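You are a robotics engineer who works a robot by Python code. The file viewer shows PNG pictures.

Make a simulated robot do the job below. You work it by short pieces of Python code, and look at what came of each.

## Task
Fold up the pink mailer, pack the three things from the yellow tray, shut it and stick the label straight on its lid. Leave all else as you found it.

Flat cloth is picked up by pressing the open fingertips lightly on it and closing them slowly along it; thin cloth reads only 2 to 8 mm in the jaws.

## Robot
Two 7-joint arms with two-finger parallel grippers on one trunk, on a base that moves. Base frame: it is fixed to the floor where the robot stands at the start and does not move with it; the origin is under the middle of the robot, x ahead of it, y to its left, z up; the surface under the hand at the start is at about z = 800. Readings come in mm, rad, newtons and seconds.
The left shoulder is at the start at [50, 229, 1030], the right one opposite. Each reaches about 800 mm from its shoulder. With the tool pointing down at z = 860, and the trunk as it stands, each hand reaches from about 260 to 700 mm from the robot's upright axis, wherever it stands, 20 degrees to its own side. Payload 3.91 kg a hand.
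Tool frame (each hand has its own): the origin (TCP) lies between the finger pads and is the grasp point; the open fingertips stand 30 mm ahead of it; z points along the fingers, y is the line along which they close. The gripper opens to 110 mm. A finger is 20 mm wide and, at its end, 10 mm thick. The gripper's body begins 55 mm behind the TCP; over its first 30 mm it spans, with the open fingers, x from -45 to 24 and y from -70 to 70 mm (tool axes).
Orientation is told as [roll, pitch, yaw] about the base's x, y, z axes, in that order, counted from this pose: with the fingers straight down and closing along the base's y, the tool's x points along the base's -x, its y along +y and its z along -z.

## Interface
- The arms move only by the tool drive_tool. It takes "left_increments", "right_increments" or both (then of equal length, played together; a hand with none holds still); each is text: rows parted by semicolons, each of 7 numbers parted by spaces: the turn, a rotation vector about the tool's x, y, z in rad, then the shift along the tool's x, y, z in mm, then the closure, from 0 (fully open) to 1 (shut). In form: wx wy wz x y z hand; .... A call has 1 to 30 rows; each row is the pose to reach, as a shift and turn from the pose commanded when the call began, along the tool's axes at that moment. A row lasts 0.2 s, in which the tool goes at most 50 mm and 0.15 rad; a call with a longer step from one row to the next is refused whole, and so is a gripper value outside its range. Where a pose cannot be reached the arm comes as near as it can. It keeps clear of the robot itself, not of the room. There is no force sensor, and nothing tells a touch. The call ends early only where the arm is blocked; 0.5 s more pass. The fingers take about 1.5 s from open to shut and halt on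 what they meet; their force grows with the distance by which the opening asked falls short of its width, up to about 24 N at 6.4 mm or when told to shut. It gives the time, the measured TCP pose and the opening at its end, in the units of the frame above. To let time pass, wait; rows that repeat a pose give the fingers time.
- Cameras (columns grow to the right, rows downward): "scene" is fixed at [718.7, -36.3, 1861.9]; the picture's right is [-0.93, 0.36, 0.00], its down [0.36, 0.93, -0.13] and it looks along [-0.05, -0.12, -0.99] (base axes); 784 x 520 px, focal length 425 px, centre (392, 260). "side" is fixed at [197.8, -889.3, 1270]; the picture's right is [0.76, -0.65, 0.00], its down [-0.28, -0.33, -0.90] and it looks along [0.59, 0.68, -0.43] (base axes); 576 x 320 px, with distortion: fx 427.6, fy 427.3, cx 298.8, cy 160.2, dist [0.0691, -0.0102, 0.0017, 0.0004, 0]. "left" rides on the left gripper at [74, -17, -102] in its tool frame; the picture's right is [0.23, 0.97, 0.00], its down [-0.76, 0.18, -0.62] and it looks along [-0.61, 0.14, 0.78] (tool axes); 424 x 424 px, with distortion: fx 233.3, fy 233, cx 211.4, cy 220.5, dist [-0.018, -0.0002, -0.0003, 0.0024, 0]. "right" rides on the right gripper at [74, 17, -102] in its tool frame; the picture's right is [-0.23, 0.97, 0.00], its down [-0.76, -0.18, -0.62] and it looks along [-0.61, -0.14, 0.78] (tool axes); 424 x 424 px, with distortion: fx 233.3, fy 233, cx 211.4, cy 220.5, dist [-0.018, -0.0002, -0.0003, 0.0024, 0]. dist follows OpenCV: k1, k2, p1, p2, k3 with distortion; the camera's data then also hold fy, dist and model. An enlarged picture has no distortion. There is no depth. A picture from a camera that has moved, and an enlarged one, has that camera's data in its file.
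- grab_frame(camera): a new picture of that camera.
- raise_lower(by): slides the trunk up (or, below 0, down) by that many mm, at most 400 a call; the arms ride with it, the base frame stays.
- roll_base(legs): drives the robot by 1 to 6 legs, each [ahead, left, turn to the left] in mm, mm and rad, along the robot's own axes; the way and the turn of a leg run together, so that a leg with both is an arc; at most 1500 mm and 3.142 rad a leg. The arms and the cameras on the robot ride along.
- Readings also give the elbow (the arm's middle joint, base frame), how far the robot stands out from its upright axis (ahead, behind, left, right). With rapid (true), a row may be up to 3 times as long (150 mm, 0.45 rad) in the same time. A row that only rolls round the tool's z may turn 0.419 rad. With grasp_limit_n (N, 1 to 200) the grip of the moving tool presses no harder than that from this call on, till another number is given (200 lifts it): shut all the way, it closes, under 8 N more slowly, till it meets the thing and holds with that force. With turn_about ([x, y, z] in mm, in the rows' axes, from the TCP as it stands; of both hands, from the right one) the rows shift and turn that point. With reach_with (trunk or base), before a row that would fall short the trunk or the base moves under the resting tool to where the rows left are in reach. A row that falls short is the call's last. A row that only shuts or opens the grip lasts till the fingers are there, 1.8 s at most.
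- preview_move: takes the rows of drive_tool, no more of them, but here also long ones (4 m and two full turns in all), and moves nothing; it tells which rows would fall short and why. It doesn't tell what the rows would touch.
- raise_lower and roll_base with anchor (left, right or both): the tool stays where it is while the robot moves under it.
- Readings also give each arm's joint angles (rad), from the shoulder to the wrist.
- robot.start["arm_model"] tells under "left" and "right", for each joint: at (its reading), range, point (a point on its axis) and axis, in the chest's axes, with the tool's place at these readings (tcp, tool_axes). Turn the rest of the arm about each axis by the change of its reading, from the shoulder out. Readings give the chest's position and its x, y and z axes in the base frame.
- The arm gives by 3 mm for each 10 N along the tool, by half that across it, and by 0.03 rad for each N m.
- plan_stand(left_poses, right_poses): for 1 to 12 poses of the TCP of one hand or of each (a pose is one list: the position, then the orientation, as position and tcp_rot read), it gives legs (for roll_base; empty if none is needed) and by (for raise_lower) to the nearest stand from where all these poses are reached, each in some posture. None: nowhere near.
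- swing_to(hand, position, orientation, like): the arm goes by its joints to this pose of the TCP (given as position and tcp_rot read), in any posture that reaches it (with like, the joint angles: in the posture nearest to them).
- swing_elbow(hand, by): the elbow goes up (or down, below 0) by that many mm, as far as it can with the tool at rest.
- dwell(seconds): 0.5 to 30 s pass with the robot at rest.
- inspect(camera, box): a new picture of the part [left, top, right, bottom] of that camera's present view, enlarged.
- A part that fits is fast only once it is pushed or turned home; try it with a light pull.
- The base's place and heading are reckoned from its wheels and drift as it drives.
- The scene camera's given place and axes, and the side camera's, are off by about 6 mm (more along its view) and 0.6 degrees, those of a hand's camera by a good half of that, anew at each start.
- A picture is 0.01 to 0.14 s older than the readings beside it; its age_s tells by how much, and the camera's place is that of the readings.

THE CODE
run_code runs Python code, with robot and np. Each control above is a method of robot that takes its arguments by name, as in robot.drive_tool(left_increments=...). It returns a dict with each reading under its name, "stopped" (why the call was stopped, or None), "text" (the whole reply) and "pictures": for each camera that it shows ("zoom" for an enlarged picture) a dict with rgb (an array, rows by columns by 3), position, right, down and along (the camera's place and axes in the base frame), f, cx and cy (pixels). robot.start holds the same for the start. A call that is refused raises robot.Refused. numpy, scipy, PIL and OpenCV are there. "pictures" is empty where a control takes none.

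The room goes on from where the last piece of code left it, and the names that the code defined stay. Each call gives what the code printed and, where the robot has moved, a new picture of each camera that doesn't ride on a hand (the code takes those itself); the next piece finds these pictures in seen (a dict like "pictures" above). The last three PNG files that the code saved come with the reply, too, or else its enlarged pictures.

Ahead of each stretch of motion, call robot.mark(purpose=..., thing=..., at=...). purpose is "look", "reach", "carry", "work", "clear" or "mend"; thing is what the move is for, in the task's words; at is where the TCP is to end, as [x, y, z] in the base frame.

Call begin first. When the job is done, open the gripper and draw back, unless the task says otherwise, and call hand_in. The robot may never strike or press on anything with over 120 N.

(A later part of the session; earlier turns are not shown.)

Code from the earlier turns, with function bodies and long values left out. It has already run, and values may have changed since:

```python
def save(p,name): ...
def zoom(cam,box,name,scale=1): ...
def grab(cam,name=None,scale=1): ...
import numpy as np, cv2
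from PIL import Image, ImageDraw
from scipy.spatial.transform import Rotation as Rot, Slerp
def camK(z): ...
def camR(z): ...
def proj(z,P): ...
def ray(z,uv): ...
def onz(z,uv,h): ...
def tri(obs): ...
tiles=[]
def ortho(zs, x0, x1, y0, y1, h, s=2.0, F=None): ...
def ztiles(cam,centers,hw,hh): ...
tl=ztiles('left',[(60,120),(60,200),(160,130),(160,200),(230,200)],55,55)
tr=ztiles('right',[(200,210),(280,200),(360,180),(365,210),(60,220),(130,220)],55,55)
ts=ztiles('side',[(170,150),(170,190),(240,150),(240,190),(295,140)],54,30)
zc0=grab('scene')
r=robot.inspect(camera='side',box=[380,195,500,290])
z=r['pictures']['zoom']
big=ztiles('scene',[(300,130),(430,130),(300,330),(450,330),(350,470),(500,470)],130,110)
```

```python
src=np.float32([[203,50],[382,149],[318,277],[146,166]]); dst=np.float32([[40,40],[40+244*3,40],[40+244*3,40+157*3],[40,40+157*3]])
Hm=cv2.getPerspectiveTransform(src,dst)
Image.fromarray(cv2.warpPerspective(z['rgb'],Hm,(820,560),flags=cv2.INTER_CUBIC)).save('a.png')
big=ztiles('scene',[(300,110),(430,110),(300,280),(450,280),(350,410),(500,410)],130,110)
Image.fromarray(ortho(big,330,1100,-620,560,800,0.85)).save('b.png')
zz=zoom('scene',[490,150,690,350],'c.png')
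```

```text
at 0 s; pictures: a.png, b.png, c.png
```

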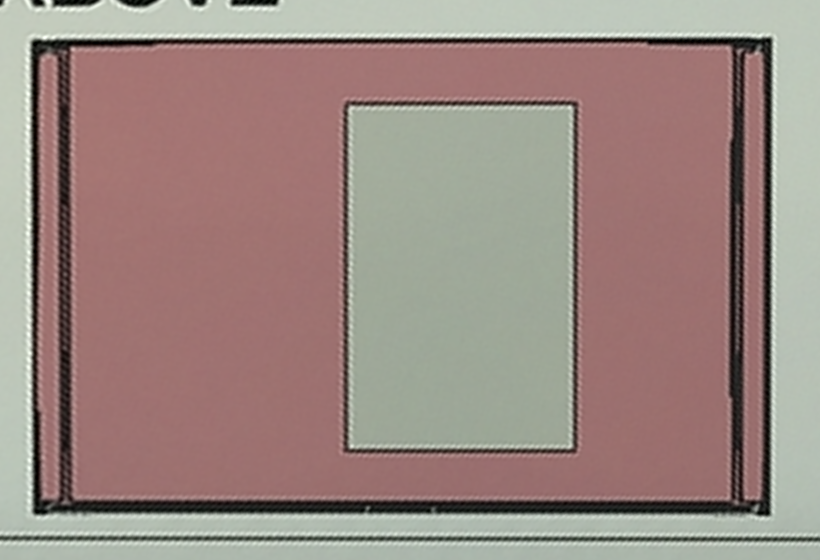

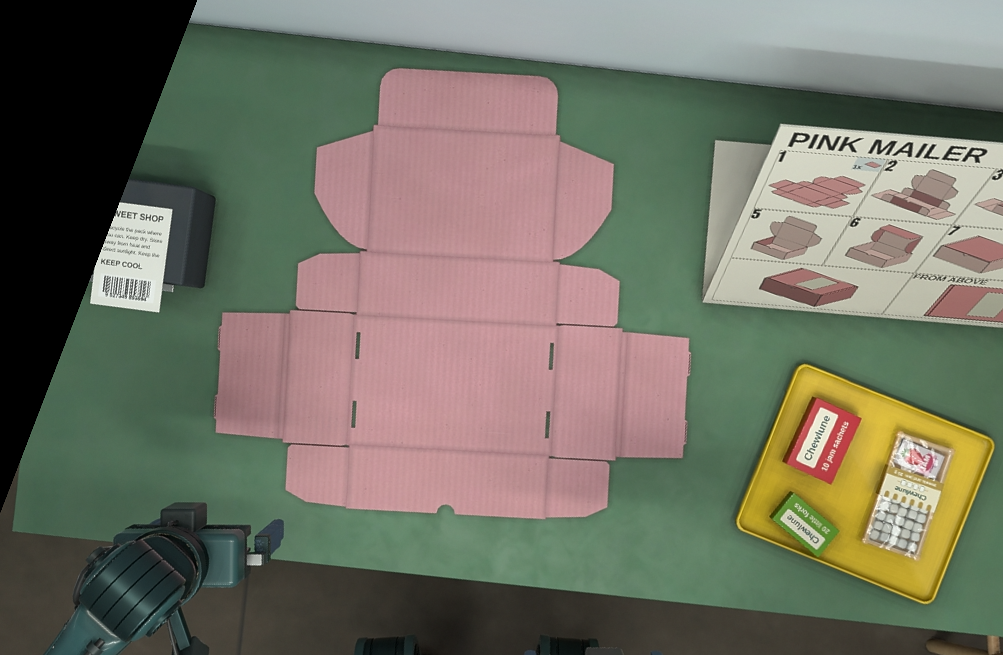

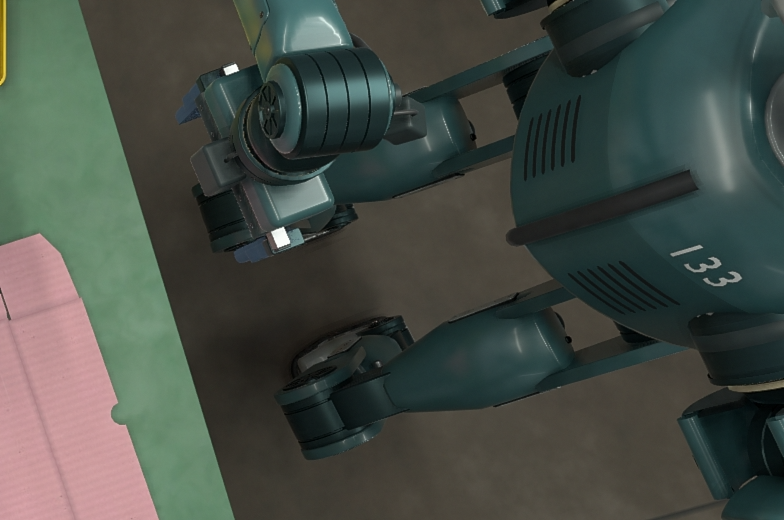

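```python
def pinkness(im):
    f=im.astype(np.float32); return f[...,0]-f[...,1]
# provisional box frame in scene-camera coordinates
def mkF(cx,cy,yaw):
    c,s=np.cos(yaw),np.sin(yaw); R=np.array([[c,-s,0],[s,c,0],[0,0,1]])
    return lambda P: np.atleast_2d(P)@R.T+[cx,cy,0]
F0=mkF(647.5,27.5,np.radians(-2.85))
S=4.0
o=ortho(tiles,-170,390,-300,300,803,S,F0)
pk=pinkness(o); m=(pk>12).astype(np.uint8)
cs,_=cv2.findContours(m,cv2.RETR_LIST,cv2.CHAIN_APPROX_NONE)
for c in cs:
    if len(c)>150:
        a=cv2.approxPolyDP(c,2.5,True).reshape(-1,2)
        print([(round(390-p[1]/S,1),round(300-p[0]/S,1)) for p in a.tolist()])
g=o[...,0].astype(float)
def prof_u(v0,v1,u0,u1):
    p=g[int((390-u1)*S):int((390-u0)*S),int((300-v1)*S):int((300-v0)*S)].mean(1); p=np.convolve(p,np.ones(3)/3,'valid'); return u1-(np.argmin(p)+1)/S
def prof_v(u0,u1,v0,v1):
    p=g[int((390-u1)*S):int((390-u0)*S),int((300-v1)*S):int((300-v0)*S)].mean(0); p=np.convolve(p,np.ones(3)/3,'valid'); return v1-(np.argmin(p)+1)/S
for u in (-76,76,150,298): print('u crease',prof_u(40,100,u-8,u+8),prof_u(-100,-40,u-8,u+8))
for nm,(u0,u1),v,d in (('side',(-60,60),121,3),('strip1',(-60,60),196,3),('strip2',(-60,60),203,3),('fear',(-140,-90),117,5),('bear',(90,140),117,5),('wing',(170,280),109,5)):
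    print(nm,prof_v(u0,u1,v-d,v+d),prof_v(u0,u1,-v-d,-v+d))
Image.fromarray(o[880:1500,0:1000]).save('a.png')
```

```text
[(-25.0, -112.0), (-25.8, -115.5), (-54.8, -115.5), (-56.5, -114.8), (-56.5, -111.5), (-55.2, -110.8), (-25.8, -111.0)]
[(-24.0, 115.8), (-24.5, 112.0), (-54.2, 112.0), (-55.5, 113.2), (-54.8, 116.5), (-25.2, 116.5)]
[(55.5, -112.0), (55.5, -115.2), (54.2, -116.0), (28.5, -116.0), (24.0, -115.0), (24.0, -112.0), (25.0, -111.2), (53.5, -111.2)]
[(56.8, 115.2), (56.0, 111.5), (27.0, 111.5), (25.2, 112.2), (25.8, 116.0), (55.8, 116.0)]
[(366.2, 89.8), (361.2, 96.8), (353.8, 101.2), (345.0, 102.8), (302.2, 102.8), (301.0, 103.2), (300.8, 106.8), (299.5, 108.2), (293.5, 108.8), (270.2, 173.2), (217.2, 173.5), (197.5, 162.5), (183.0, 152.5), (169.8, 140.8), (161.2, 130.0), (156.0, 119.2), (154.5, 110.0), (153.0, 109.0), (152.2, 109.8), (152.2, 115.2), (149.2, 118.0), (146.5, 163.2), (134.2, 187.8), (132.5, 188.5), (84.8, 188.8), (80.2, 184.8), (80.0, 118.0), (78.5, 117.2), (77.0, 121.2), (78.5, 125.8), (78.8, 192.0), (78.5, 195.0), (75.2, 195.5), (74.2, 196.8), (71.8, 274.0), (57.0, 274.5), (54.0, 277.5), (29.0, 277.5), (27.0, 275.0), (24.5, 274.5), (-23.5, 275.0), (-26.5, 278.0), (-50.8, 278.2), (-54.2, 275.2), (-68.5, 275.2), (-69.5, 270.0), (-72.5, 197.2), (-76.0, 196.5), (-76.8, 193.5), (-77.2, 126.8), (-76.0, 122.8), (-76.8, 118.8), (-78.8, 119.0), (-78.5, 185.8), (-82.2, 189.5), (-132.0, 190.0), (-145.0, 164.5), (-148.0, 120.0), (-150.2, 118.0), (-150.8, 12.5), (-145.2, 10.5), (-141.5, 6.8), (-140.0, 0.2), (-141.5, -4.5), (-143.8, -7.0), (-150.8, -10.0), (-151.2, -115.8), (-149.0, -118.5), (-146.5, -162.2), (-133.5, -187.8), (-84.5, -188.0), (-80.8, -184.8), (-80.0, -118.2), (-79.2, -117.0), (-78.0, -117.0), (-77.0, -121.0), (-78.5, -125.8), (-78.5,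 -194.2), (-74.2, -196.0), (-71.8, -272.8), (-57.0, -273.5), (-54.0, -276.5), (-29.2, -276.5), (-26.0, -273.5), (22.2, -273.8), (23.8, -274.0), (26.2, -276.8), (50.5, -277.0), (54.2, -274.0), (68.2, -274.0), (69.0, -273.2), (72.2, -196.8), (73.0, -195.8), (76.5, -195.2), (77.2, -126.5), (75.8, -120.8), (77.5, -117.8), (78.8, -119.0), (78.2, -184.5), (83.0, -189.0), (131.8, -189.0), (144.5, -164.5), (148.2, -118.5), (150.8, -116.8), (151.5, -110.5), (153.2, -111.5), (154.5, -120.0), (159.2, -130.5), (168.8, -142.8), (180.8, -153.5), (193.0, -162.2), (214.5, -175.0), (268.5, -175.2), (292.5, -111.2), (298.0, -111.0), (299.2, -109.8), (300.2, -105.8), (345.5, -106.0), (352.2, -104.8), (360.0, -100.2), (365.5, -92.2), (367.2, -81.2), (368.2, 80.8)]
u crease -75.75 -76.5
u crease 76.5 75.5
u crease 150.75 150.0
u crease 299.5 298.5
side 120.5 -119.5
strip1 195.25 -194.25
strip2 201.5 -201.0
fear 117.75 -115.75
bear 116.5 -117.0
wing 107.75 -109.75
at 0 s; pictures: a.png
```

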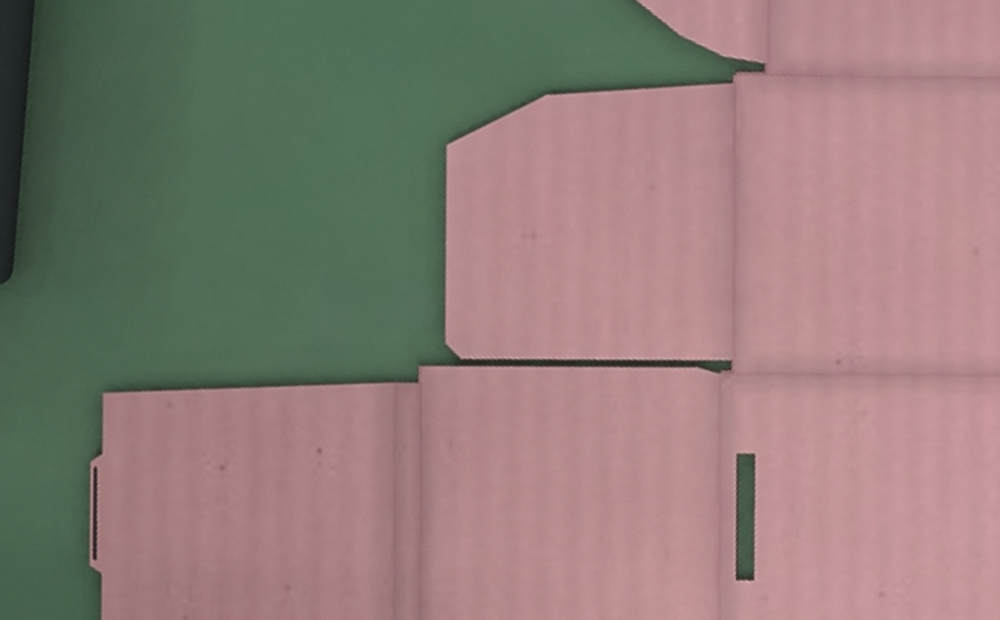

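```python
lib2 = r'''
from scipy.optimize import least_squares
from scipy.ndimage import map_coordinates
R0=np.diag([-1.,1,-1])
def rpy2R(r): return Rot.from_euler('xyz',r).as_matrix()@R0
def R2rpy(R): return Rot.from_matrix(R@R0.T).as_euler('xyz')
CAMERR={k:np.zeros(6) for k in ('scene','side','left','right')}
def fix(z,e=None):
    """camera with its mounting error (in the camera's own axes) applied"""
    e=CAMERR[z['cam']] if e is None else e
    R=camR(z); o=dict(z); o['position']=np.array(z['position'])+e[:3]@R
    R2=Rot.from_rotvec(e[3:]@R).apply(R); o['right'],o['down'],o['along']=R2
    return o
def pj(z,P):
    P=np.atleast_2d(P)
    if 'dist' in z: return proj(z,P)
    Q=(P-z['position'])@camR(z).T; return Q[:,:2]/Q[:,2:]*z['f']+[z['cx'],z['cy']]
def pinkness(im):
    f=im.astype(np.float32); return f[...,0]-f[...,1]
def edge_obs(z,P,N,rng=4.0):
    """P: points on the edge, N: outward unit normals (3D); gives index, pixel, pixel normal"""
    zf=fix(z); pk=pinkness(z['rgb']); H,W=pk.shape; out=[]
    ts=np.linspace(-rng,rng,81)
    for i,(p,n) in enumerate(zip(P,N)):
        if (p-zf['position'])@zf['along']<30: continue
        uv=pj(zf,p+ts[:,None]*n)
        if uv[:,0].min()<2 or uv[:,1].min()<2 or uv[:,0].max()>W-2 or uv[:,1].max()>H-2: continue
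        v=map_coordinates(pk,[uv[:,1]-.5,uv[:,0]-.5],order=1); g=map_coordinates(z['rgb'][...,0].astype(np.float32),[uv[:,1]-.5,uv[:,0]-.5],order=1)
        if v[:8].min()<18 or v[-8:].max()>-12: continue
        th=(g[:8].mean()+g.min())/2; k=np.argmax(g<th)
        if k==0: continue
        a=(g[k-1]-th)/(g[k-1]-g[k]); out.append((i,uv[k-1]+a*(uv[k]-uv[k-1])))
    return out
'''
open('lib2.py','w').write(lib2); exec(lib2)
for L,c in ((tiles,'scene'),(tl,'left'),(tr,'right'),(ts,'side')):
    for z in L: z['cam']=c
half=[((-150.7,14),(-150.7,114)),((-148.3,122),(-145.9,160)),((-130,188.8),(-86,188.8)),((-72.9,200),(-70.3,271)),((-22,274.3),(22,274.3)),((72.9,200),(70.3,271)),((86,188.8),(130,188.8)),((148.3,122),(145.9,160)),((218,174.3),(267,174.3)),((270.5,171),(292,113)),((303,104.3),(343,104.3)),((367.6,0),(367.6,78))]
def samples(segs,step=8):
    P=[];N=[];T=[];I=[]
    for j,(a,b) in enumerate(segs):
        for sg in (1,-1):
            A=np.array([a[0],a[1]*sg,0.]);B=np.array([b[0],b[1]*sg,0.]); L=np.linalg.norm(B-A); t=(B-A)/L; n=np.array([t[1],-t[0],0]); 
            ref={1:(-110,150),3:(0,240),5:(0,240),7:(110,150),9:(230,140),10:(330,0),8:(230,0)}.get(j,(0,0))
            if n@((A+B)/2-[ref[0],ref[1]*sg,0])<0: n=-n
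            for s in np.linspace(0,1,max(2,int(L/step))): P.append(A+s*(B-A));N.append(n);T.append(t);I.append(j)
    return np.array(P),np.array(N),np.array(T),np.array(I)
MP,MN,MT,MI=samples(half)
def collect(zs,pose,rng):
    F=mkF(*pose[:3]); P=F(MP)+[0,0,pose[3]]; N=F(MN)-F(np.zeros(3))
    return [(z,edge_obs(z,P,N,rng)) for z in zs]
OBS=collect(tiles,(647.5,27.5,np.radians(-3.1),803),4)+collect(tl+tr,(647,22.5,np.radians(-3.1),803),6)
Image.fromarray(ortho(ts,450,1050,-290,340,802,1.6)).save('a.png')
print([len(o) for z,o in OBS])
# fingertip corners drawn on hand pictures
def tool_pts(r,hand,P):
    return np.array(r[hand+'_position'])+np.atleast_2d(P)@rpy2R(r[hand+'_tcp_rot']).T
r0=robot.start
ims=[]
for hand,L in (('left',[(115,160),(300,200)]),('right',[(125,200),(318,165)])):
    for c in L:
        z=ztiles(hand,[c],35,35)[0]; z['cam']=hand
        w=r0[hand+'_gripper_width']/2
        im=Image.fromarray(z['rgb']); d=ImageDraw.Draw(im)
        for sg in (1,-1):
            uv=pj(z,tool_pts(r0,hand,[[10,sg*w,0],[10,sg*w,30],[-10,sg*w,30],[-10,sg*w,0]])); d.line([tuple(p) for p in uv],fill=(255,255,0))
            uv=pj(z,tool_pts(r0,hand,[[10,sg*w,30],[10,sg*(w+10),30],[10,sg*(w+10),0]])); d.line([tuple(p) for p in uv],fill=(255,255,0))
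        ims.append(np.array(im))
Image.fromarray(np.vstack([np.hstack(ims[:2]),np.hstack(ims[2:])])).save('b.png')
```

```text
[28, 33, 30, 23, 39, 40, 34, 33, 9, 0, 10, 8, 13, 23, 12, 11, 0, 0, 8]
at 0 s; pictures: a.png, b.png
```

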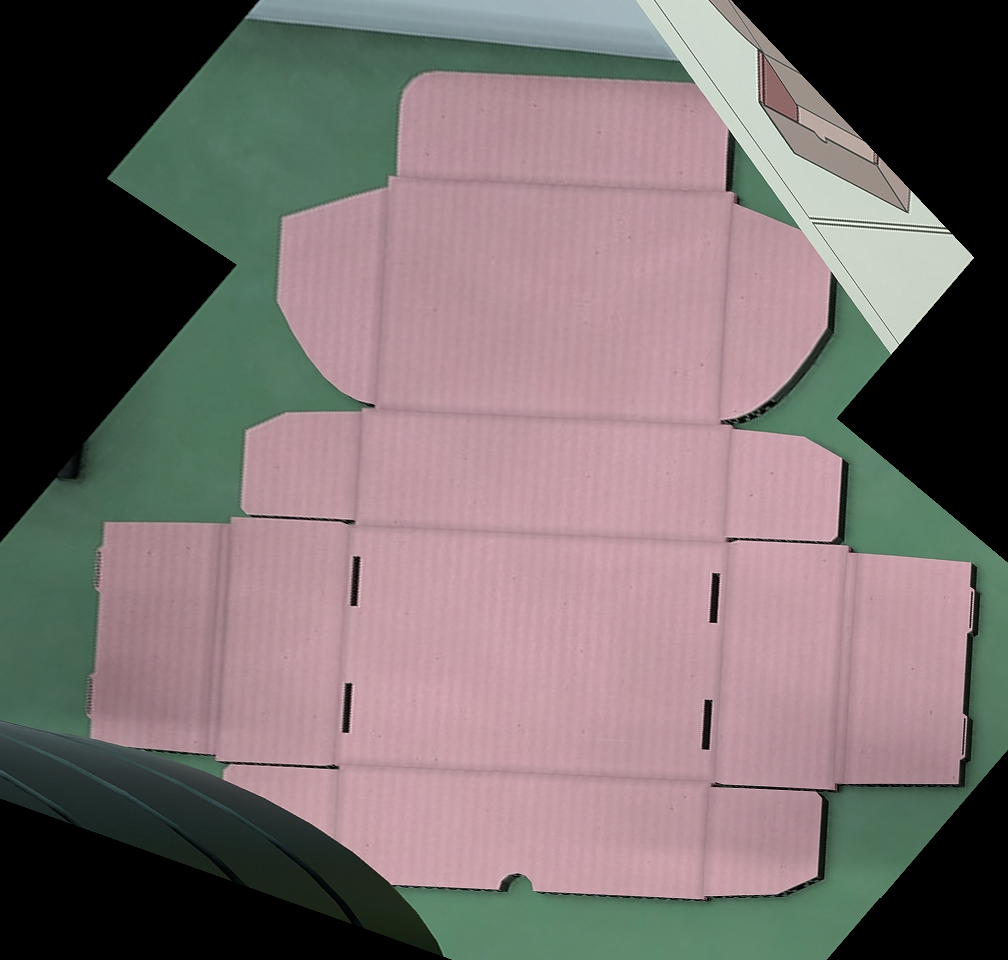

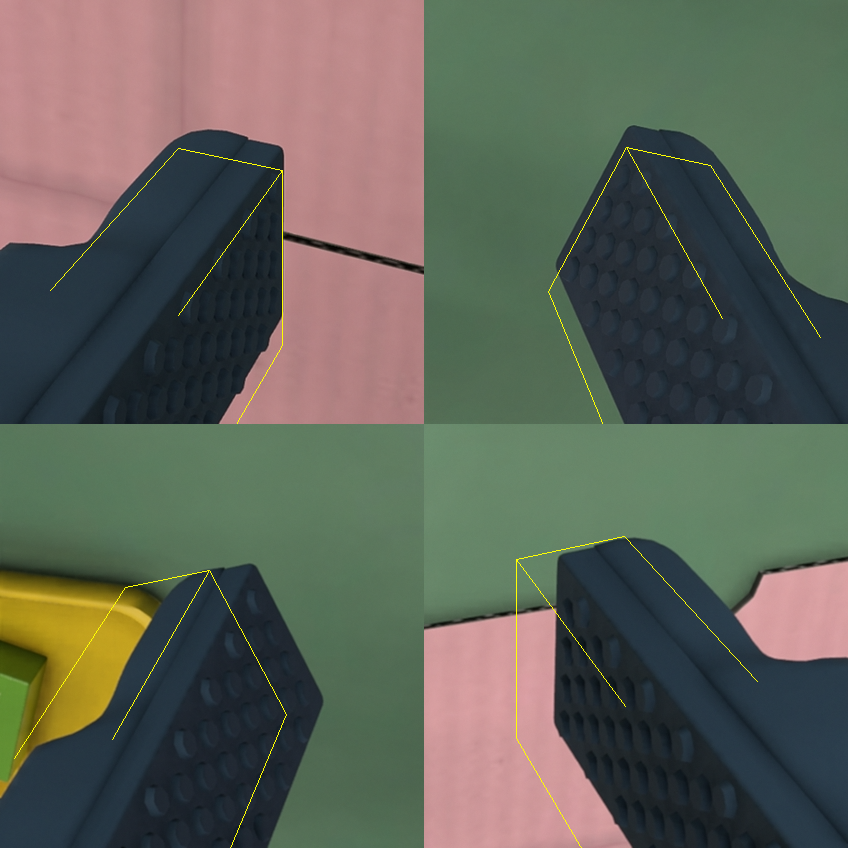

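```python
OBS+=collect(ts,(642,3,np.radians(-2.3),803),8)
FT=[]
picks={('left',0):[(284,146),(282,318)],('left',1):[(206,125),(132,263)],('right',0):[(253,139),(324,278)],('right',1):[(133,131),(130,299)]}
for hand,L in (('left',[(115,160),(300,200)]),('right',[(125,200),(318,165)])):
    for k,c in enumerate(L):
        z=ztiles(hand,[c],35,35)[0]; z['cam']=hand; sg=(-1,1)[k]
        for x,uv in zip((10,-10),picks[(hand,k)]): FT.append((z,hand,x,sg,np.array(uv)+.5))
BO=[]; ims=[]
for hand,L in (('left',[(62.5,249),(145,261.5),(320,287),(380.5,295.5)]),('right',[(61.5,301),(122,293),(298.5,268.5),(383,256.5)])):
    for k,c in enumerate(L):
        z=ztiles(hand,[c],35,35)[0]; z['cam']=hand; ims.append(z['rgb'][112:312,112:312]); BO.append([z,hand,k])
im=np.vstack([np.hstack(ims[:4]),np.hstack(ims[4:])]); im=np.clip(im.astype(float)*2,0,255).astype(np.uint8)
Image.fromarray(im).save('a.png')
print([len(o) for z,o in OBS])
```

```text
[28, 33, 30, 23, 39, 40, 34, 33, 9, 0, 10, 8, 13, 23, 12, 11, 0, 0, 8, 28, 25, 23, 21, 16]
at 0 s; pictures: a.png
```

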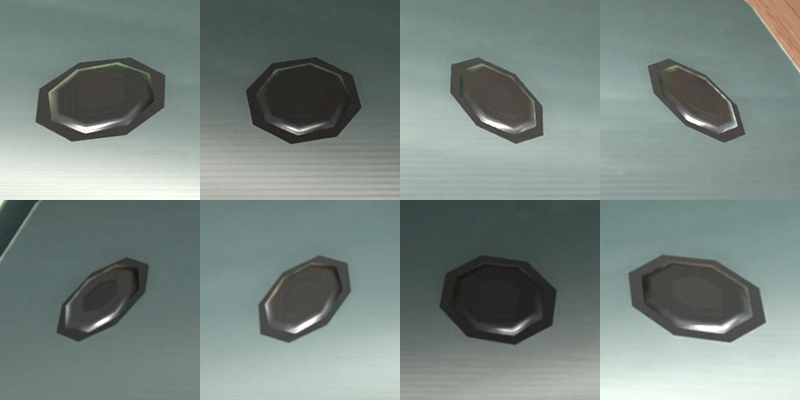

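```python
cen=[(100.5,99.5),(104,100.5),(97,100.5),(97,100.5),(103,99.5),(105,99),(98.5,99.5),(97,98.5)]
for b,c in zip(BO,cen): b.append(np.array(c)+112.5)
cams=['scene','side','left','right']
def edge_res(OB,pose,E,sig=0.5):
    F=mkF(*pose[:3]); P=F(MP*pose[4])+[0,0,pose[3]]; T=F(MT)-F(np.zeros(3)); N=F(MN)-F(np.zeros(3)); res=[]
    for z,ob in OB:
        if not ob: continue
        zf=fix(z,E[z['cam']]); i=[o[0] for o in ob]; uv=np.array([o[1] for o in ob])
        Q=onz(zf,uv,pose[3]); res.append(((Q-P[i])*N[i]).sum(1)/sig/(2 if z['cam']=='side' else 1))
    return np.concatenate(res)
def hand_res(E,g):
    res=[]
    for z,hand,x,sg,uv in FT:
        p=tool_pts(r0,hand,[[x*g[4]/10,sg*(55+g[5]),30+g[6]]]); res+=list((pj(fix(z,E[hand]),p)[0]-uv)/3)
    for z,hand,k,uv in BO:
        y=[-g[0],-g[1],g[1],g[0]][k]; p=tool_pts(r0,hand,[[g[2],y,g[3]]]); res+=list((pj(fix(z,E[hand]),p)[0]-uv)/4)
    res+=[(g[4]-10)/.4,g[5]/.5,g[6]/.7,(g[2]-24)/2]
    return np.array(res)
def prior(E): return np.concatenate([E[c]/(np.array([4,4,8,.007,.007,.007])*(1 if c in('scene','side') else .55)) for c in cams])
def f(x):
    E={c:x[6*i:6*i+6] for i,c in enumerate(cams)}
    return np.concatenate([edge_res(OBS,x[24:29],E),hand_res(E,x[29:36]),prior(E),[(x[27]-803)/3]])
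x0=np.r_[np.zeros(24),647,22.5,np.radians(-3.1),803,1,50,28,24,-65,10,0,0]
s=least_squares(f,x0,loss='soft_l1',x_scale='jac')
x=s.x; np.set_printoptions(precision=3,suppress=True,linewidth=160)
cov=np.linalg.inv(s.jac.T@s.jac); sd=np.sqrt(np.diag(cov))
for i,c in enumerate(cams): print(c,x[6*i:6*i+3],np.degrees(x[6*i+3:6*i+6]))
print('pose',x[24:29],np.degrees(x[26]),sd[24:29]); print('grip',x[29:36])
E={c:x[6*i:6*i+6] for i,c in enumerate(cams)}
print(np.std(edge_res(OBS,x[24:29],E)),hand_res(E,x[29:36]).round(1))
for c in cams: CAMERR[c]=E[c].copy()
XCAL=x.copy(); POSE=x[24:29].copy()
```

```text
scene [-2.69  -0.378 -2.905] [ 0.227 -0.241 -0.358]
side [-1.664 -0.326 -1.282] [ 0.266  0.176 -0.242]
left [-0.488  2.796 -0.547] [-0.026 -0.012  0.068]
right [-5.042  0.687 -1.966] [-0.168  0.265 -0.176]
pose [651.018  21.414  -0.049 799.283   1.007] -2.782493514648779 [1.04  0.429 0.001 1.677 0.002]
grip [ 45.119  24.723  23.643 -63.476   9.675   0.312   0.106]
0.45675727317247544 [ 0.1 -0.3  0.4 -0.9  0.4 -0.5 -0.1  0.5  0.2 -0.2 -0.1 -0.3  0.3  0.9 -0.2  1.8  0.2 -0.3 -0.2 -0.1 -0.3  0.4  0.1  0.7 -0.3 -0.4  0.1 -0.4  0.1  0.1 -0.2
  0.2 -0.8  0.6  0.2 -0.2]
at 0 s; pictures: none, as the robot has not moved
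```

```python
def Z(cam,box,name=None,scale=1):
    z=robot.inspect(camera=cam,box=[float(b) for b in box])['pictures']['zoom']; z['cam']=cam
    if name:
        im=Image.fromarray(z['rgb'])
        if scale!=1: im=im.resize((int(im.width*scale),int(im.height*scale)),Image.LANCZOS)
        im.save(name)
    return fix(z)
def G(cam,name=None,scale=1):
    z=grab(cam,name,scale); z['cam']=cam; return fix(z)
zk=Z('scene',[500,195,680,335],'a.png',1.5)
zt=Z('right',[0,0,212,212],'b.png',2)
zu=Z('side',[0,150,306,320],'c.png',2)
```

```text
at 0 s; pictures: a.png, b.png, c.png
```

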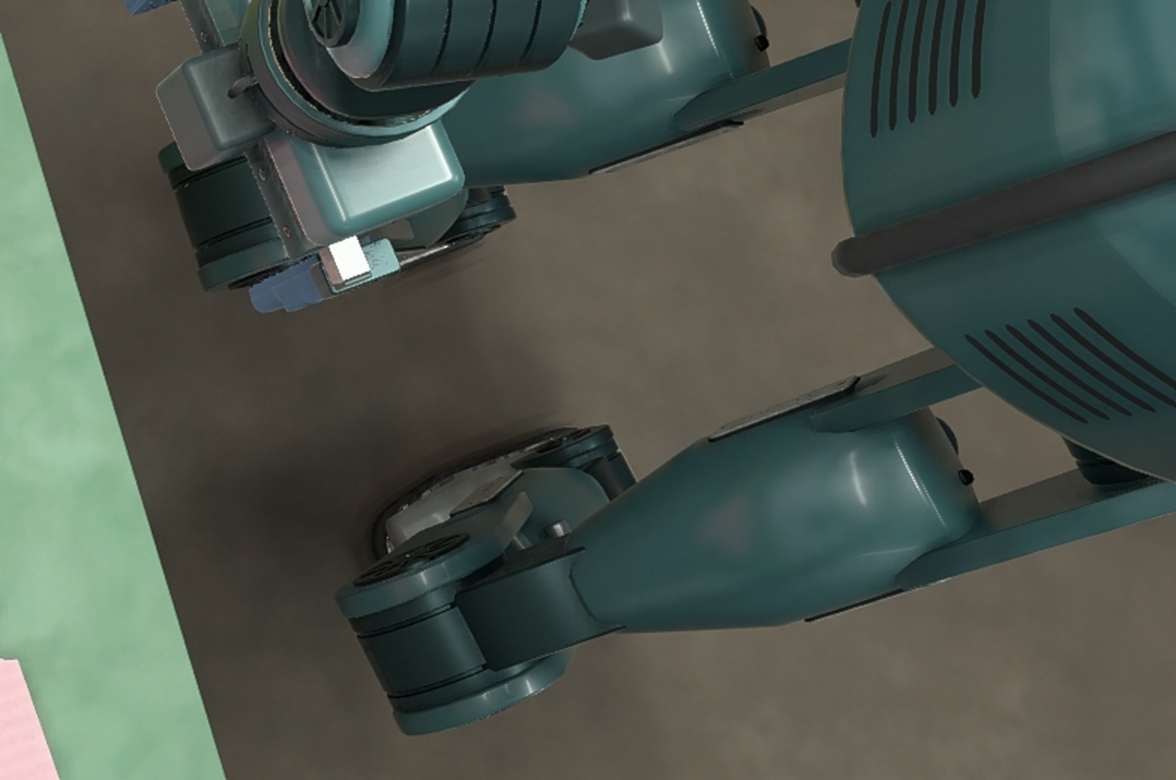

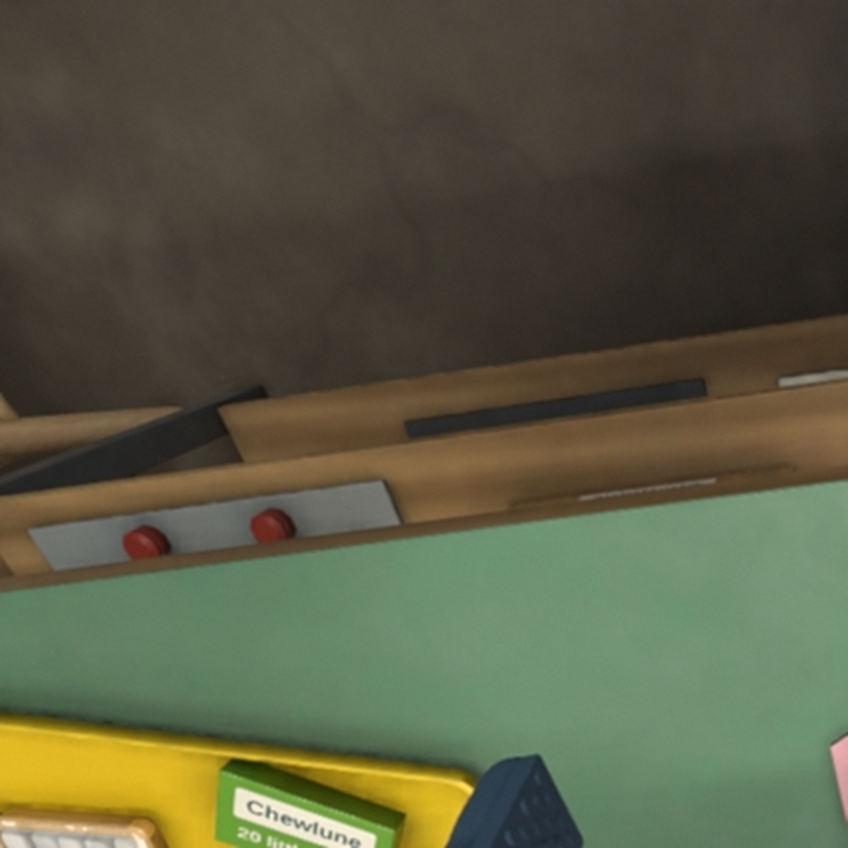

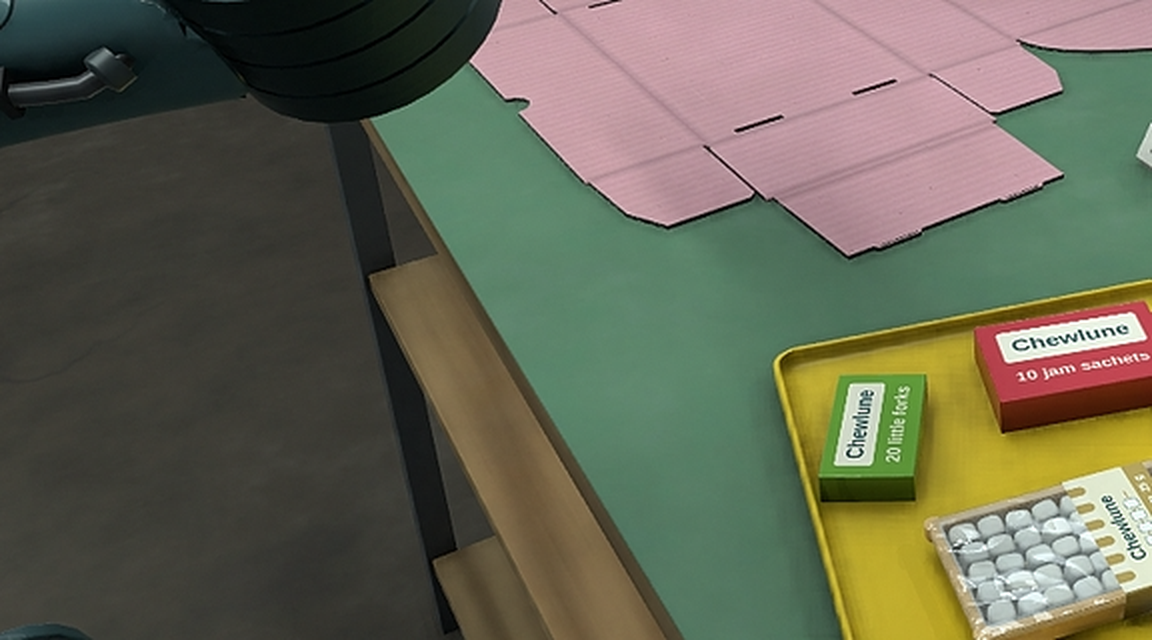

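```python
for h in (300,400,450,500,600):
    print(h,onz(zk,np.array([(335,597),(398,728),(160,155),(205,288)])/1.5,h).round(0).tolist())
zr=G('right')
# shelf front edge: line seen from 'side' and from 'right'
def plane(z,uv):
    o,d=ray(z,uv); n=np.cross(d[0],d[1]); n/=np.linalg.norm(n); return n,n@o
def line2(a,b,ys):
    (n1,d1),(n2,d2)=a,b
    return [np.linalg.solve(np.array([n1,n2,[0,1,0]]),[d1,d2,y]).round(0).tolist() for y in ys]
print('upper shelf',line2(plane(zu,np.array([(372,277),(540,638)])/2),plane(zt,np.array([(0,492),(848,383)])/2),(-150,150)))
print('lower shelf',line2(plane(zu,np.array([(434,562),(467,638)])/2),plane(zt,np.array([(222,406),(848,316)])/2),(-150,150)))
print('top edge',line2(plane(zu,np.array([(372,120),(682,636)])/2),plane(zt,np.array([(0,591),(848,481)])/2),(-150,150)))
zc0=G('scene'); print(onz(zc0,[(425,0),(577,511)],797))
# finger outline in the tool frame (on its x=+10 face)
zf=Z('left',[60,110,170,220])
Rl=rpy2R(r0['left_tcp_rot']); pl=np.array(r0['left_position'])
o_,d_=ray(zf,np.array([(517,306),(470,292),(420,284),(385,297),(272,428),(170,430),(90,500),(40,570),(0,598)])/2)
o_=(o_-pl)@Rl; d_=d_@Rl; print((o_+d_*((10-o_[0])/d_[:,0])[:,None]).round(1))
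```

```text
300 [[186.0, 112.0, 300.0], [181.0, 204.0, 300.0], [179.0, -202.0, 300.0], [186.0, -108.0, 300.0]]
400 [[220.0, 102.0, 400.0], [216.0, 189.0, 400.0], [213.0, -192.0, 400.0], [220.0, -104.0, 400.0]]
450 [[237.0, 97.0, 450.0], [233.0, 181.0, 450.0], [231.0, -187.0, 450.0], [237.0, -101.0, 450.0]]
500 [[254.0, 93.0, 500.0], [250.0, 173.0, 500.0], [248.0, -181.0, 500.0], [254.0, -99.0, 500.0]]
600 [[289.0, 83.0, 600.0], [285.0, 158.0, 600.0], [283.0, -171.0, 600.0], [288.0, -95.0, 600.0]]
upper shelf [[-2814.0, -150.0, 19516.0], [-2036.0, 150.0, 15145.0]]
lower shelf [[460.0, -150.0, -120.0], [483.0, 150.0, -45.0]]
top edge [[403.0, -150.0, 807.0], [434.0, 150.0, 805.0]]
[[ 335.774 -813.488  797.   ]
 [ 478.125  540.102  797.   ]]
[[ 10.  -55.1  28.9]
 [ 10.  -58.9  29.6]
 [ 10.  -62.5  29.1]
 [ 10.  -63.9  25.6]
 [ 10.  -63.6   3.2]
 [ 10.  -68.8   0.4]
 [ 10.  -69.2  -9.3]
 [ 10.  -68.3 -17.2]
 [ 10.  -68.8 -20.4]]
at 0 s; pictures: 079_zoom.png
```

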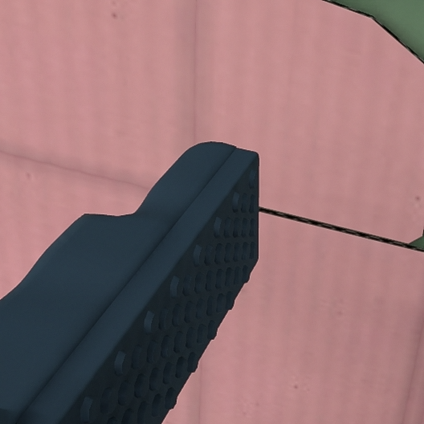

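```python
lib3 = r'''
AM=robot.start['arm_model']
def fk(hand,q,full=False):
    m=AM[hand]; R=np.eye(3); t=np.zeros(3); pts=[]; axs=[]
    for i in range(7):
        p=np.array(m['point'][i]); a=np.array(m['axis'][i]); a=a/np.linalg.norm(a)
        pts.append(R@p+t); axs.append(R@a)
        Ri=Rot.from_rotvec(a*(q[i]-m['at'][i])).as_matrix()
        t=t+R@(p-Ri@p); R=R@Ri
    P=R@np.array(m['tcp'])+t; RR=R@np.array(m['tool_axes']).T
    return (P,RR,np.array(pts),np.array(axs)) if full else (P,RR)
def ik(hand,P,R,q0,it=60,center=0.0):
    lo,hi=np.array(AM[hand]['range']).T; q=np.array(q0,float); mid=(lo+hi)/2; hw=(hi-lo)/2
    for k in range(it):
        p,r,pts,axs=fk(hand,q,True)
        e=np.r_[(P-p)/200,Rot.from_matrix(R@r.T).as_rotvec()]
        J=np.vstack([np.cross(axs,p-pts).T/200,axs.T]); free=np.ones(7)
        for _ in range(3):
            Jf=J*free; Ji=Jf.T@np.linalg.inv(Jf@Jf.T+1e-3*np.eye(6)); dq=Ji@e
            if center and k<it-8:
                s=(q-mid)/hw; dq+=(np.diag(free)-Ji@Jf)@(-center*s**5)
            bad=((q>=hi-1e-6)&(dq>0))|((q<=lo+1e-6)&(dq<0))
            if not bad.any(): break
            free[bad]=0
        dq*=min(1,0.3/max(1e-9,np.abs(dq).max())); q=np.clip(q+dq,lo,hi)
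        if np.linalg.norm(e)<2e-4 and (not center or k>=it-8): break
    p,r,pts,axs=fk(hand,q,True)
    return q,np.linalg.norm(P-p),Rot.from_matrix(R@r.T).magnitude(),pts
def Rx(d): return Rot.from_euler('x',d,degrees=True).as_matrix()
def Ry(d): return Rot.from_euler('y',d,degrees=True).as_matrix()
def Rz(d): return Rot.from_euler('z',d,degrees=True).as_matrix()
def ori(yaw=0,left=0,ahead=0):
    """tool down, yawed, then its TOP leaned to the left / ahead (degrees, box axes)"""
    return Ry(ahead)@Rx(-left)@Rz(yaw)@R0
'''
open('lib3.py','w').write(lib3); exec(lib3)
def test(hand,tip,R,dist,trunk,dv=0):
    # box frame straight ahead of the chest
    P=np.array([dist,dv,797-1030-trunk])+tip-30*R[:,2]
    q,e,a,pts=ik(hand,P,R,AM[hand]['at'],80,0.5)
    lo,hi=np.array(AM[hand]['range']).T
    return f"{e:4.0f}mm {a:.2f} m{np.minimum(q-lo,hi-q).min():.2f}j{np.argmin(np.minimum(q-lo,hi-q))+1} q7={q[6]:.1f}"
K=[('right','front edge',(-161,-25,0),ori()),('right','front top',(-45,-25,68),ori()),('left','hold',(10,0,3),ori(0,35,0)),('left','hold y90',(10,0,3),ori(-90,35,0)),('left','hold back',(-35,20,3),ori(0,45,-15)),
('right','wing',(230,-174+55,0),ori()),('right','wing y90',(230,-184,0),ori(90)),('right','wing end',(5,-150,140),Ry(-115)@Rx(90)@R0),('right','side',(0,-219,0),ori()),('right','side y90',(0,-284,0),ori(90)),('left','side y-90',(0,284,0),ori(-90)),('right','squeeze',(0,-115,30),ori()),('right','hold',(0,0,3),ori(0,-35,0)),('right','tuck top',(80,-30,290),ori(0,0,-45))]
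for dist in (490,420):
  for trunk in (0,80,160):
    print('---',dist,trunk)
    for h,n,tip,R in K: print(f'{h:5s} {n:10s}',test(h,np.array(tip,float),R,dist,trunk))
```

```text
--- 490 0
right front edge    0mm 0.00 m0.44j4 q7=-1.5
right front top     0mm 0.00 m0.53j6 q7=-1.9
left  hold          0mm 0.00 m0.77j6 q7=0.9
left  hold y90      0mm 0.00 m0.77j6 q7=-0.6
left  hold back     0mm 0.00 m0.57j4 q7=0.9
right wing         61mm 0.04 m0.04j4 q7=-2.9
right wing y90     64mm 0.75 m0.00j3 q7=-3.0
right wing end      0mm 0.00 m0.06j5 q7=-2.5
right side          0mm 0.00 m0.52j6 q7=-2.3
right side y90     52mm 0.51 m0.00j3 q7=-3.0
left  side y-90     0mm 0.00 m0.47j6 q7=-0.9
right squeeze       0mm 0.00 m0.52j6 q7=-2.1
right hold          0mm 0.00 m0.82j7 q7=-2.2
right tuck top      0mm 0.00 m0.60j6 q7=-1.9
--- 490 80
right front edge    0mm 0.00 m0.49j4 q7=-1.4
right front top     0mm 0.00 m0.60j6 q7=-1.8
left  hold          0mm 0.00 m0.84j6 q7=0.8
left  hold y90      0mm 0.00 m0.84j6 q7=-0.7
left  hold back     0mm 0.00 m0.67j4 q7=0.7
right wing         55mm 0.11 m0.08j7 q7=-2.9
right wing y90     61mm 0.71 m0.00j3 q7=-3.0
right wing end      0mm 0.00 m0.07j5 q7=-2.6
right side          0mm 0.00 m0.64j6 q7=-2.3
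right side y90     42mm 0.44 m0.00j3 q7=-3.0
left  side y-90     0mm 0.00 m0.57j6 q7=-0.9
right squeeze       0mm 0.00 m0.61j6 q7=-2.1
right hold          0mm 0.00 m0.72j7 q7=-2.3
right tuck top      0mm 0.00 m0.67j6 q7=-1.7
--- 490 160
right front edge    0mm 0.00 m0.61j4 q7=-1.5
right front top     0mm 0.00 m0.66j6 q7=-1.8
left  hold          0mm 0.00 m0.79j2 q7=0.7
left  hold y90      0mm 0.00 m0.79j2 q7=-0.9
left  hold back     0mm 0.00 m0.85j4 q7=0.5
right wing         93mm 0.01 m0.20j7 q7=-2.8
right wing y90     62mm 0.67 m0.00j3 q7=-3.0
right wing end      0mm 0.00 m0.09j5 q7=-2.7
right side          0mm 0.00 m0.70j7 q7=-2.3
right side y90     33mm 0.39 m0.00j3 q7=-3.0
left  side y-90     0mm 0.00 m0.67j6 q7=-0.9
right squeeze       0mm 0.00 m0.70j6 q7=-2.1
right hold          0mm 0.00 m0.59j7 q7=-2.4
right tuck top      0mm 0.00 m0.72j6 q7=-1.6
--- 420 0
right front edge    0mm 0.00 m0.24j4 q7=-1.2
right front top     0mm 0.00 m0.57j6 q7=-1.6
left  hold          0mm 0.00 m0.65j4 q7=1.1
left  hold y90      0mm 0.00 m0.65j4 q7=-0.4
left  hold back     0mm 0.00 m0.30j4 q7=1.1
right wing          0mm 0.00 m0.17j7 q7=-2.8
right wing y90     54mm 0.65 m0.00j3 q7=-3.0
right wing end      0mm 0.00 m0.00j5 q7=-2.5
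right side          0mm 0.00 m0.52j6 q7=-2.1
right side y90     49mm 0.43 m0.00j3 q7=-3.0
left  side y-90     0mm 0.00 m0.46j6 q7=-0.7
right squeeze       0mm 0.00 m0.54j6 q7=-1.9
right hold          0mm 0.00 m0.61j4 q7=-2.0
right tuck top      0mm 0.00 m0.54j6 q7=-1.7
--- 420 80
right front edge    0mm 0.00 m0.29j4 q7=-1.2
right front top     0mm 0.00 m0.60j4 q7=-1.6
left  hold          0mm 0.00 m0.73j4 q7=1.0
left  hold y90      0mm 0.00 m0.73j4 q7=-0.5
left  hold back     0mm 0.00 m0.42j4 q7=0.9
right wing          7mm 0.01 m0.21j7 q7=-2.8
right wing y90     49mm 0.59 m0.00j3 q7=-3.0
right wing end      0mm 0.00 m0.00j5 q7=-2.7
right side          0mm 0.00 m0.59j4 q7=-2.1
right side y90     39mm 0.36 m0.00j3 q7=-3.0
left  side y-90     0mm 0.00 m0.57j6 q7=-0.7
right squeeze       0mm 0.00 m0.61j6 q7=-1.9
right hold          0mm 0.00 m0.69j4 q7=-2.1
right tuck top      0mm 0.00 m0.58j4 q7=-1.6
--- 420 160
right front edge    0mm 0.00 m0.42j4 q7=-1.3
right front top     0mm 0.00 m0.66j4 q7=-1.6
left  hold          0mm 0.00 m0.88j4 q7=0.9
left  hold y90      0mm 0.00 m0.88j4 q7=-0.7
left  hold back     0mm 0.00 m0.60j4 q7=0.7
right wing         26mm 0.00 m0.22j7 q7=-2.8
right wing y90     47mm 0.56 m0.00j3 q7=-3.0
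right wing end      0mm 0.00 m0.00j5 q7=-2.8
right side          0mm 0.00 m0.70j4 q7=-2.1
right side y90     30mm 0.30 m0.00j3 q7=-3.0
left  side y-90     0mm 0.00 m0.67j6 q7=-0.8
right squeeze       0mm 0.00 m0.69j6 q7=-1.9
right hold          0mm 0.00 m0.83j7 q7=-2.2
right tuck top      0mm 0.00 m0.50j4 q7=-1.4
at 0 s; pictures: none, as the robot has not moved
```

```python
robot.mark(purpose='reach',thing='pink mailer',at=[658,254,961])
r=robot.roll_base(legs=[[150,0,0]]); print(r['text']); LAST=r
zl=G('left','a.png',2); zr=G('right','b.png',2)
```

```text
clock: 1.2
left_position: [662.8, 253.3, 959.5]
left_tcp_rot: [0.001, 0.004, -0.001]
left_gripper_width: 109.6
left_joint angles: [1.515, 0.726, -1.089, 1.492, 1.489, -2.011, 0.738]
left_elbow: [445.8, 422.2, 1025.5]
right_position: [552.6, -127.5, 1025.3]
right_tcp_rot: [-0.001, 0.003, -0.001]
right_gripper_width: 109.9
right_joint angles: [1.742, 0.579, -1.166, 1.815, -1.286, 2.011, -1.812]
right_elbow: [467.0, -383.9, 1084.8]
trunk travel left (down, up): [-250.0, 253.0]
robot x, y, heading: [153.6, 1.5, -0.0]
stands out: [559.0, 295.0, 494.0, 451.0]
chest position: [154.4, 1.7, 1028.9]
chest axes: [[1.0, -0.0012, -0.0025], [0.0012, 1.0, 0.0], [0.0025, 0.0, 1.0]]
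at 1 s; pictures: scene, side, a.png, b.png
```

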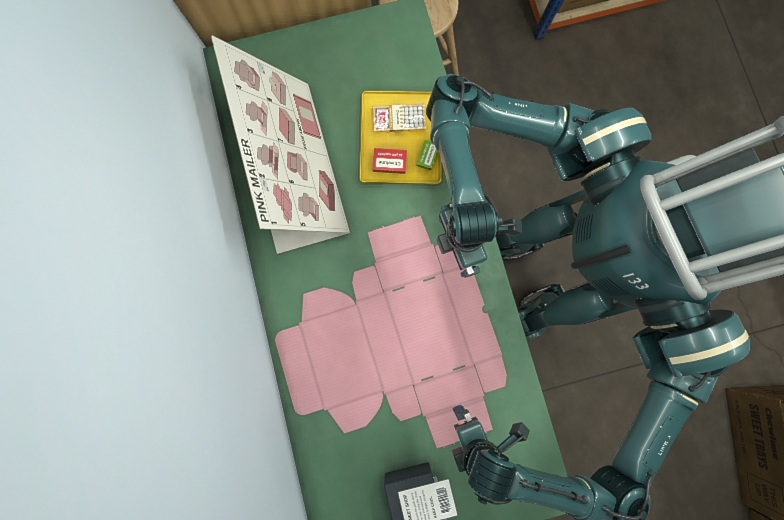

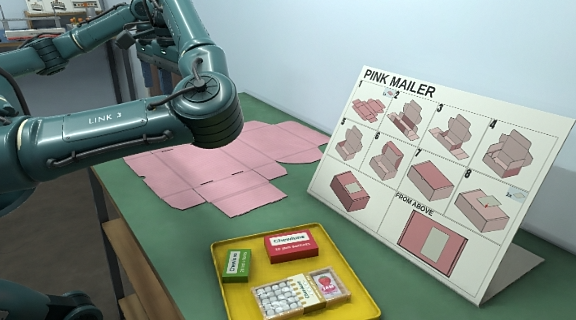

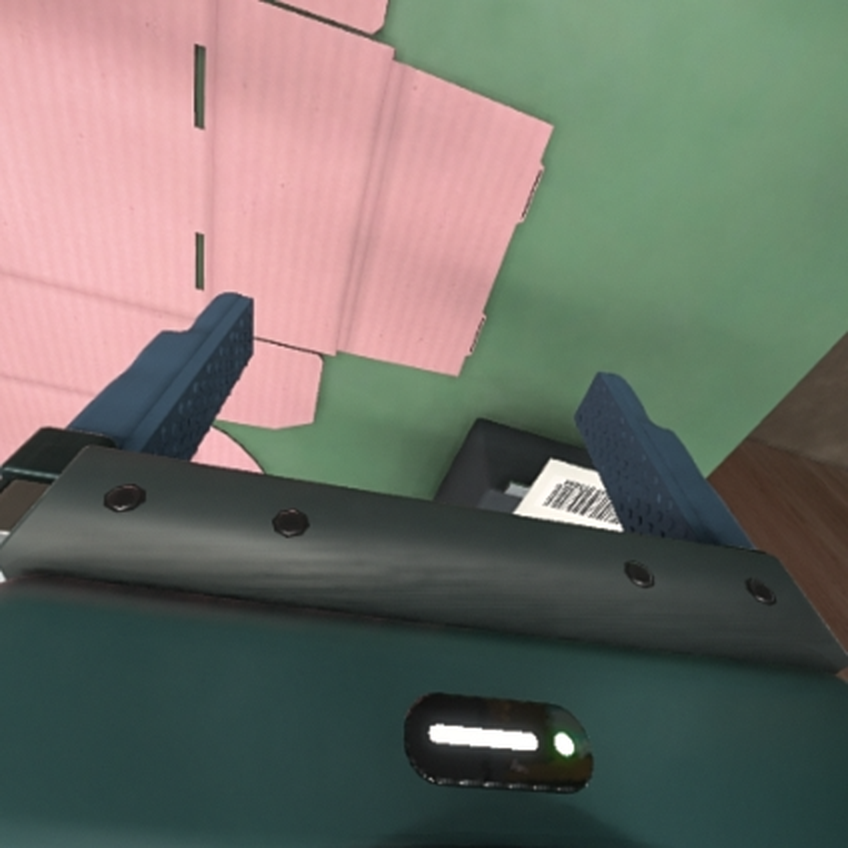

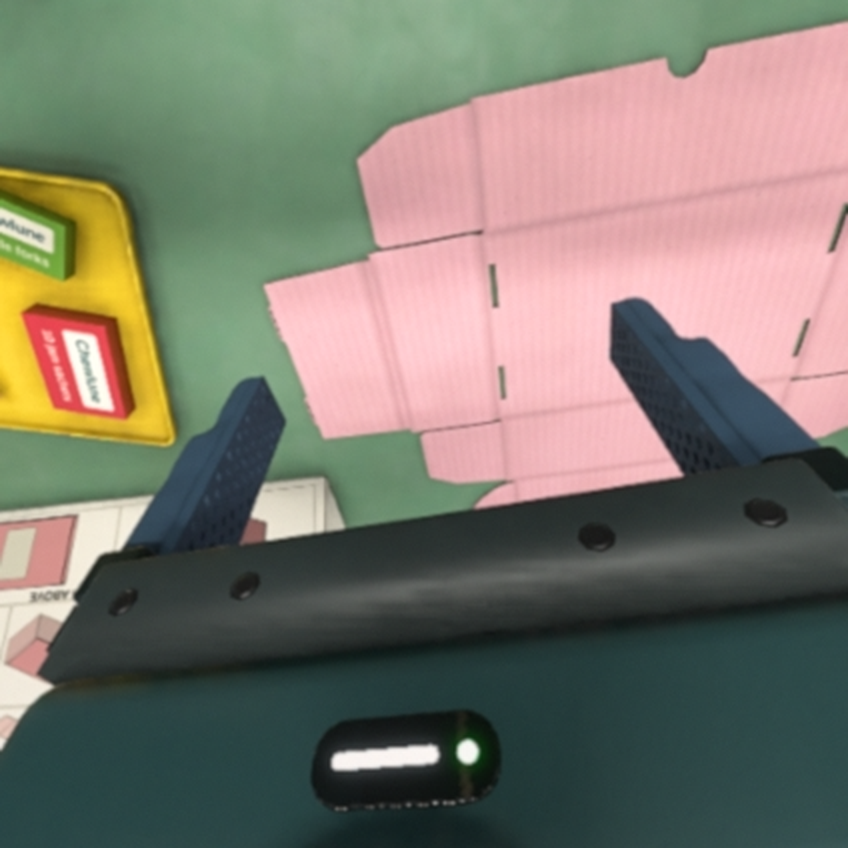

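```python
def raw_tiles(cam,centers,hw,hh):
    L=ztiles(cam,centers,hw,hh)
    for z in L: z['cam']=cam
    return L
tl2=raw_tiles('left',[(110,60),(210,60),(230,140),(150,170)],55,55)
tr2=raw_tiles('right',[(190,110),(180,190),(280,60),(365,55),(365,160),(260,210)],55,55)
MPs=MP.copy()
def collect(zs,pose,rng):
    F=mkF(*pose[:3]); sc=pose[4] if len(pose)>4 else 1; P=F(MP*sc)+[0,0,pose[3]]; N=F(MN)-F(np.zeros(3))
    return [(z,edge_obs(z,P,N,rng)) for z in zs]
OB2=collect(tl2+tr2,POSE,7); print([len(o) for z,o in OB2])
def jitter(OB,cam,j):
    out=[]
    for z,o in OB:
        if z['cam']==cam:
            z2=dict(z); z2['position']=z['position']+j[:3]; R=Rot.from_rotvec(j[3:]).apply(camR(z)); z2['right'],z2['down'],z2['along']=R; out.append((z2,o))
    return out
def f2(x):
    E={c:x[6*i:6*i+6] for i,c in enumerate(cams)}; p1=x[24:29]; p2=np.r_[x[36:39],x[27:29]]; J=x[39:].reshape(4,6)
    res=[edge_res([o for o in OBS if o[0]['cam'] in('scene','side')],p1,E),edge_res(jitter(OBS,'left',J[0])+jitter(OBS,'right',J[1]),p1,E),edge_res(jitter(OB2,'left',J[2])+jitter(OB2,'right',J[3]),p2,E)]
    return np.concatenate(res+[hand_res(E,x[29:36]),prior(E),[(x[27]-803)/4],(J/[.6,.6,.6,.0015,.0015,.0015]).ravel(),(p2[:3]-p1[:3])/[4,4,.008]])
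s=least_squares(f2,np.r_[XCAL,POSE[:3],np.zeros(24)],loss='soft_l1',x_scale='jac'); x=s.x
sd=np.sqrt(np.diag(np.linalg.inv(s.jac.T@s.jac)))
for i,c in enumerate(cams): print(c,x[6*i:6*i+3],np.degrees(x[6*i+3:6*i+6]))
print('pose',x[24:29],np.degrees(x[26]),sd[24:29]); print('pose2',x[36:39],np.degrees(x[38]),sd[36:39]); print('grip',x[29:36]); print(x[39:].reshape(4,6)); print(s.cost,len(s.fun))
```

```text
[0, 6, 12, 12, 12, 20, 13, 10, 0, 9]
scene [-2.348 -0.53  -1.728] [ 0.229 -0.234 -0.307]
side [-3.038 -1.08   0.076] [ 0.268  0.219 -0.219]
left [-0.51   2.711  0.084] [-0.    -0.011  0.146]
right [-4.771  0.538 -1.263] [-0.204  0.149 -0.069]
pose [650.756  21.158  -0.049 800.432   1.004] -2.834297462800862 [1.138 0.829 0.002 1.605 0.003]
pose2 [651.755  20.826  -0.052] -2.974875795632472 [0.957 0.64  0.002]
grip [ 45.053  24.692  23.385 -62.951   9.625   0.09    0.144]
[[ 0.285 -0.49   0.44  -0.001 -0.001 -0.   ]
 [-0.262  0.44   0.474 -0.    -0.001  0.002]
 [-0.118  0.215 -0.955  0.     0.    -0.   ]
 [ 0.095 -0.206 -0.215 -0.     0.001 -0.   ]]
52.86884343592956 649
at 1 s; pictures: 091_zoom.png, 092_zoom.png, 093_zoom.png
```

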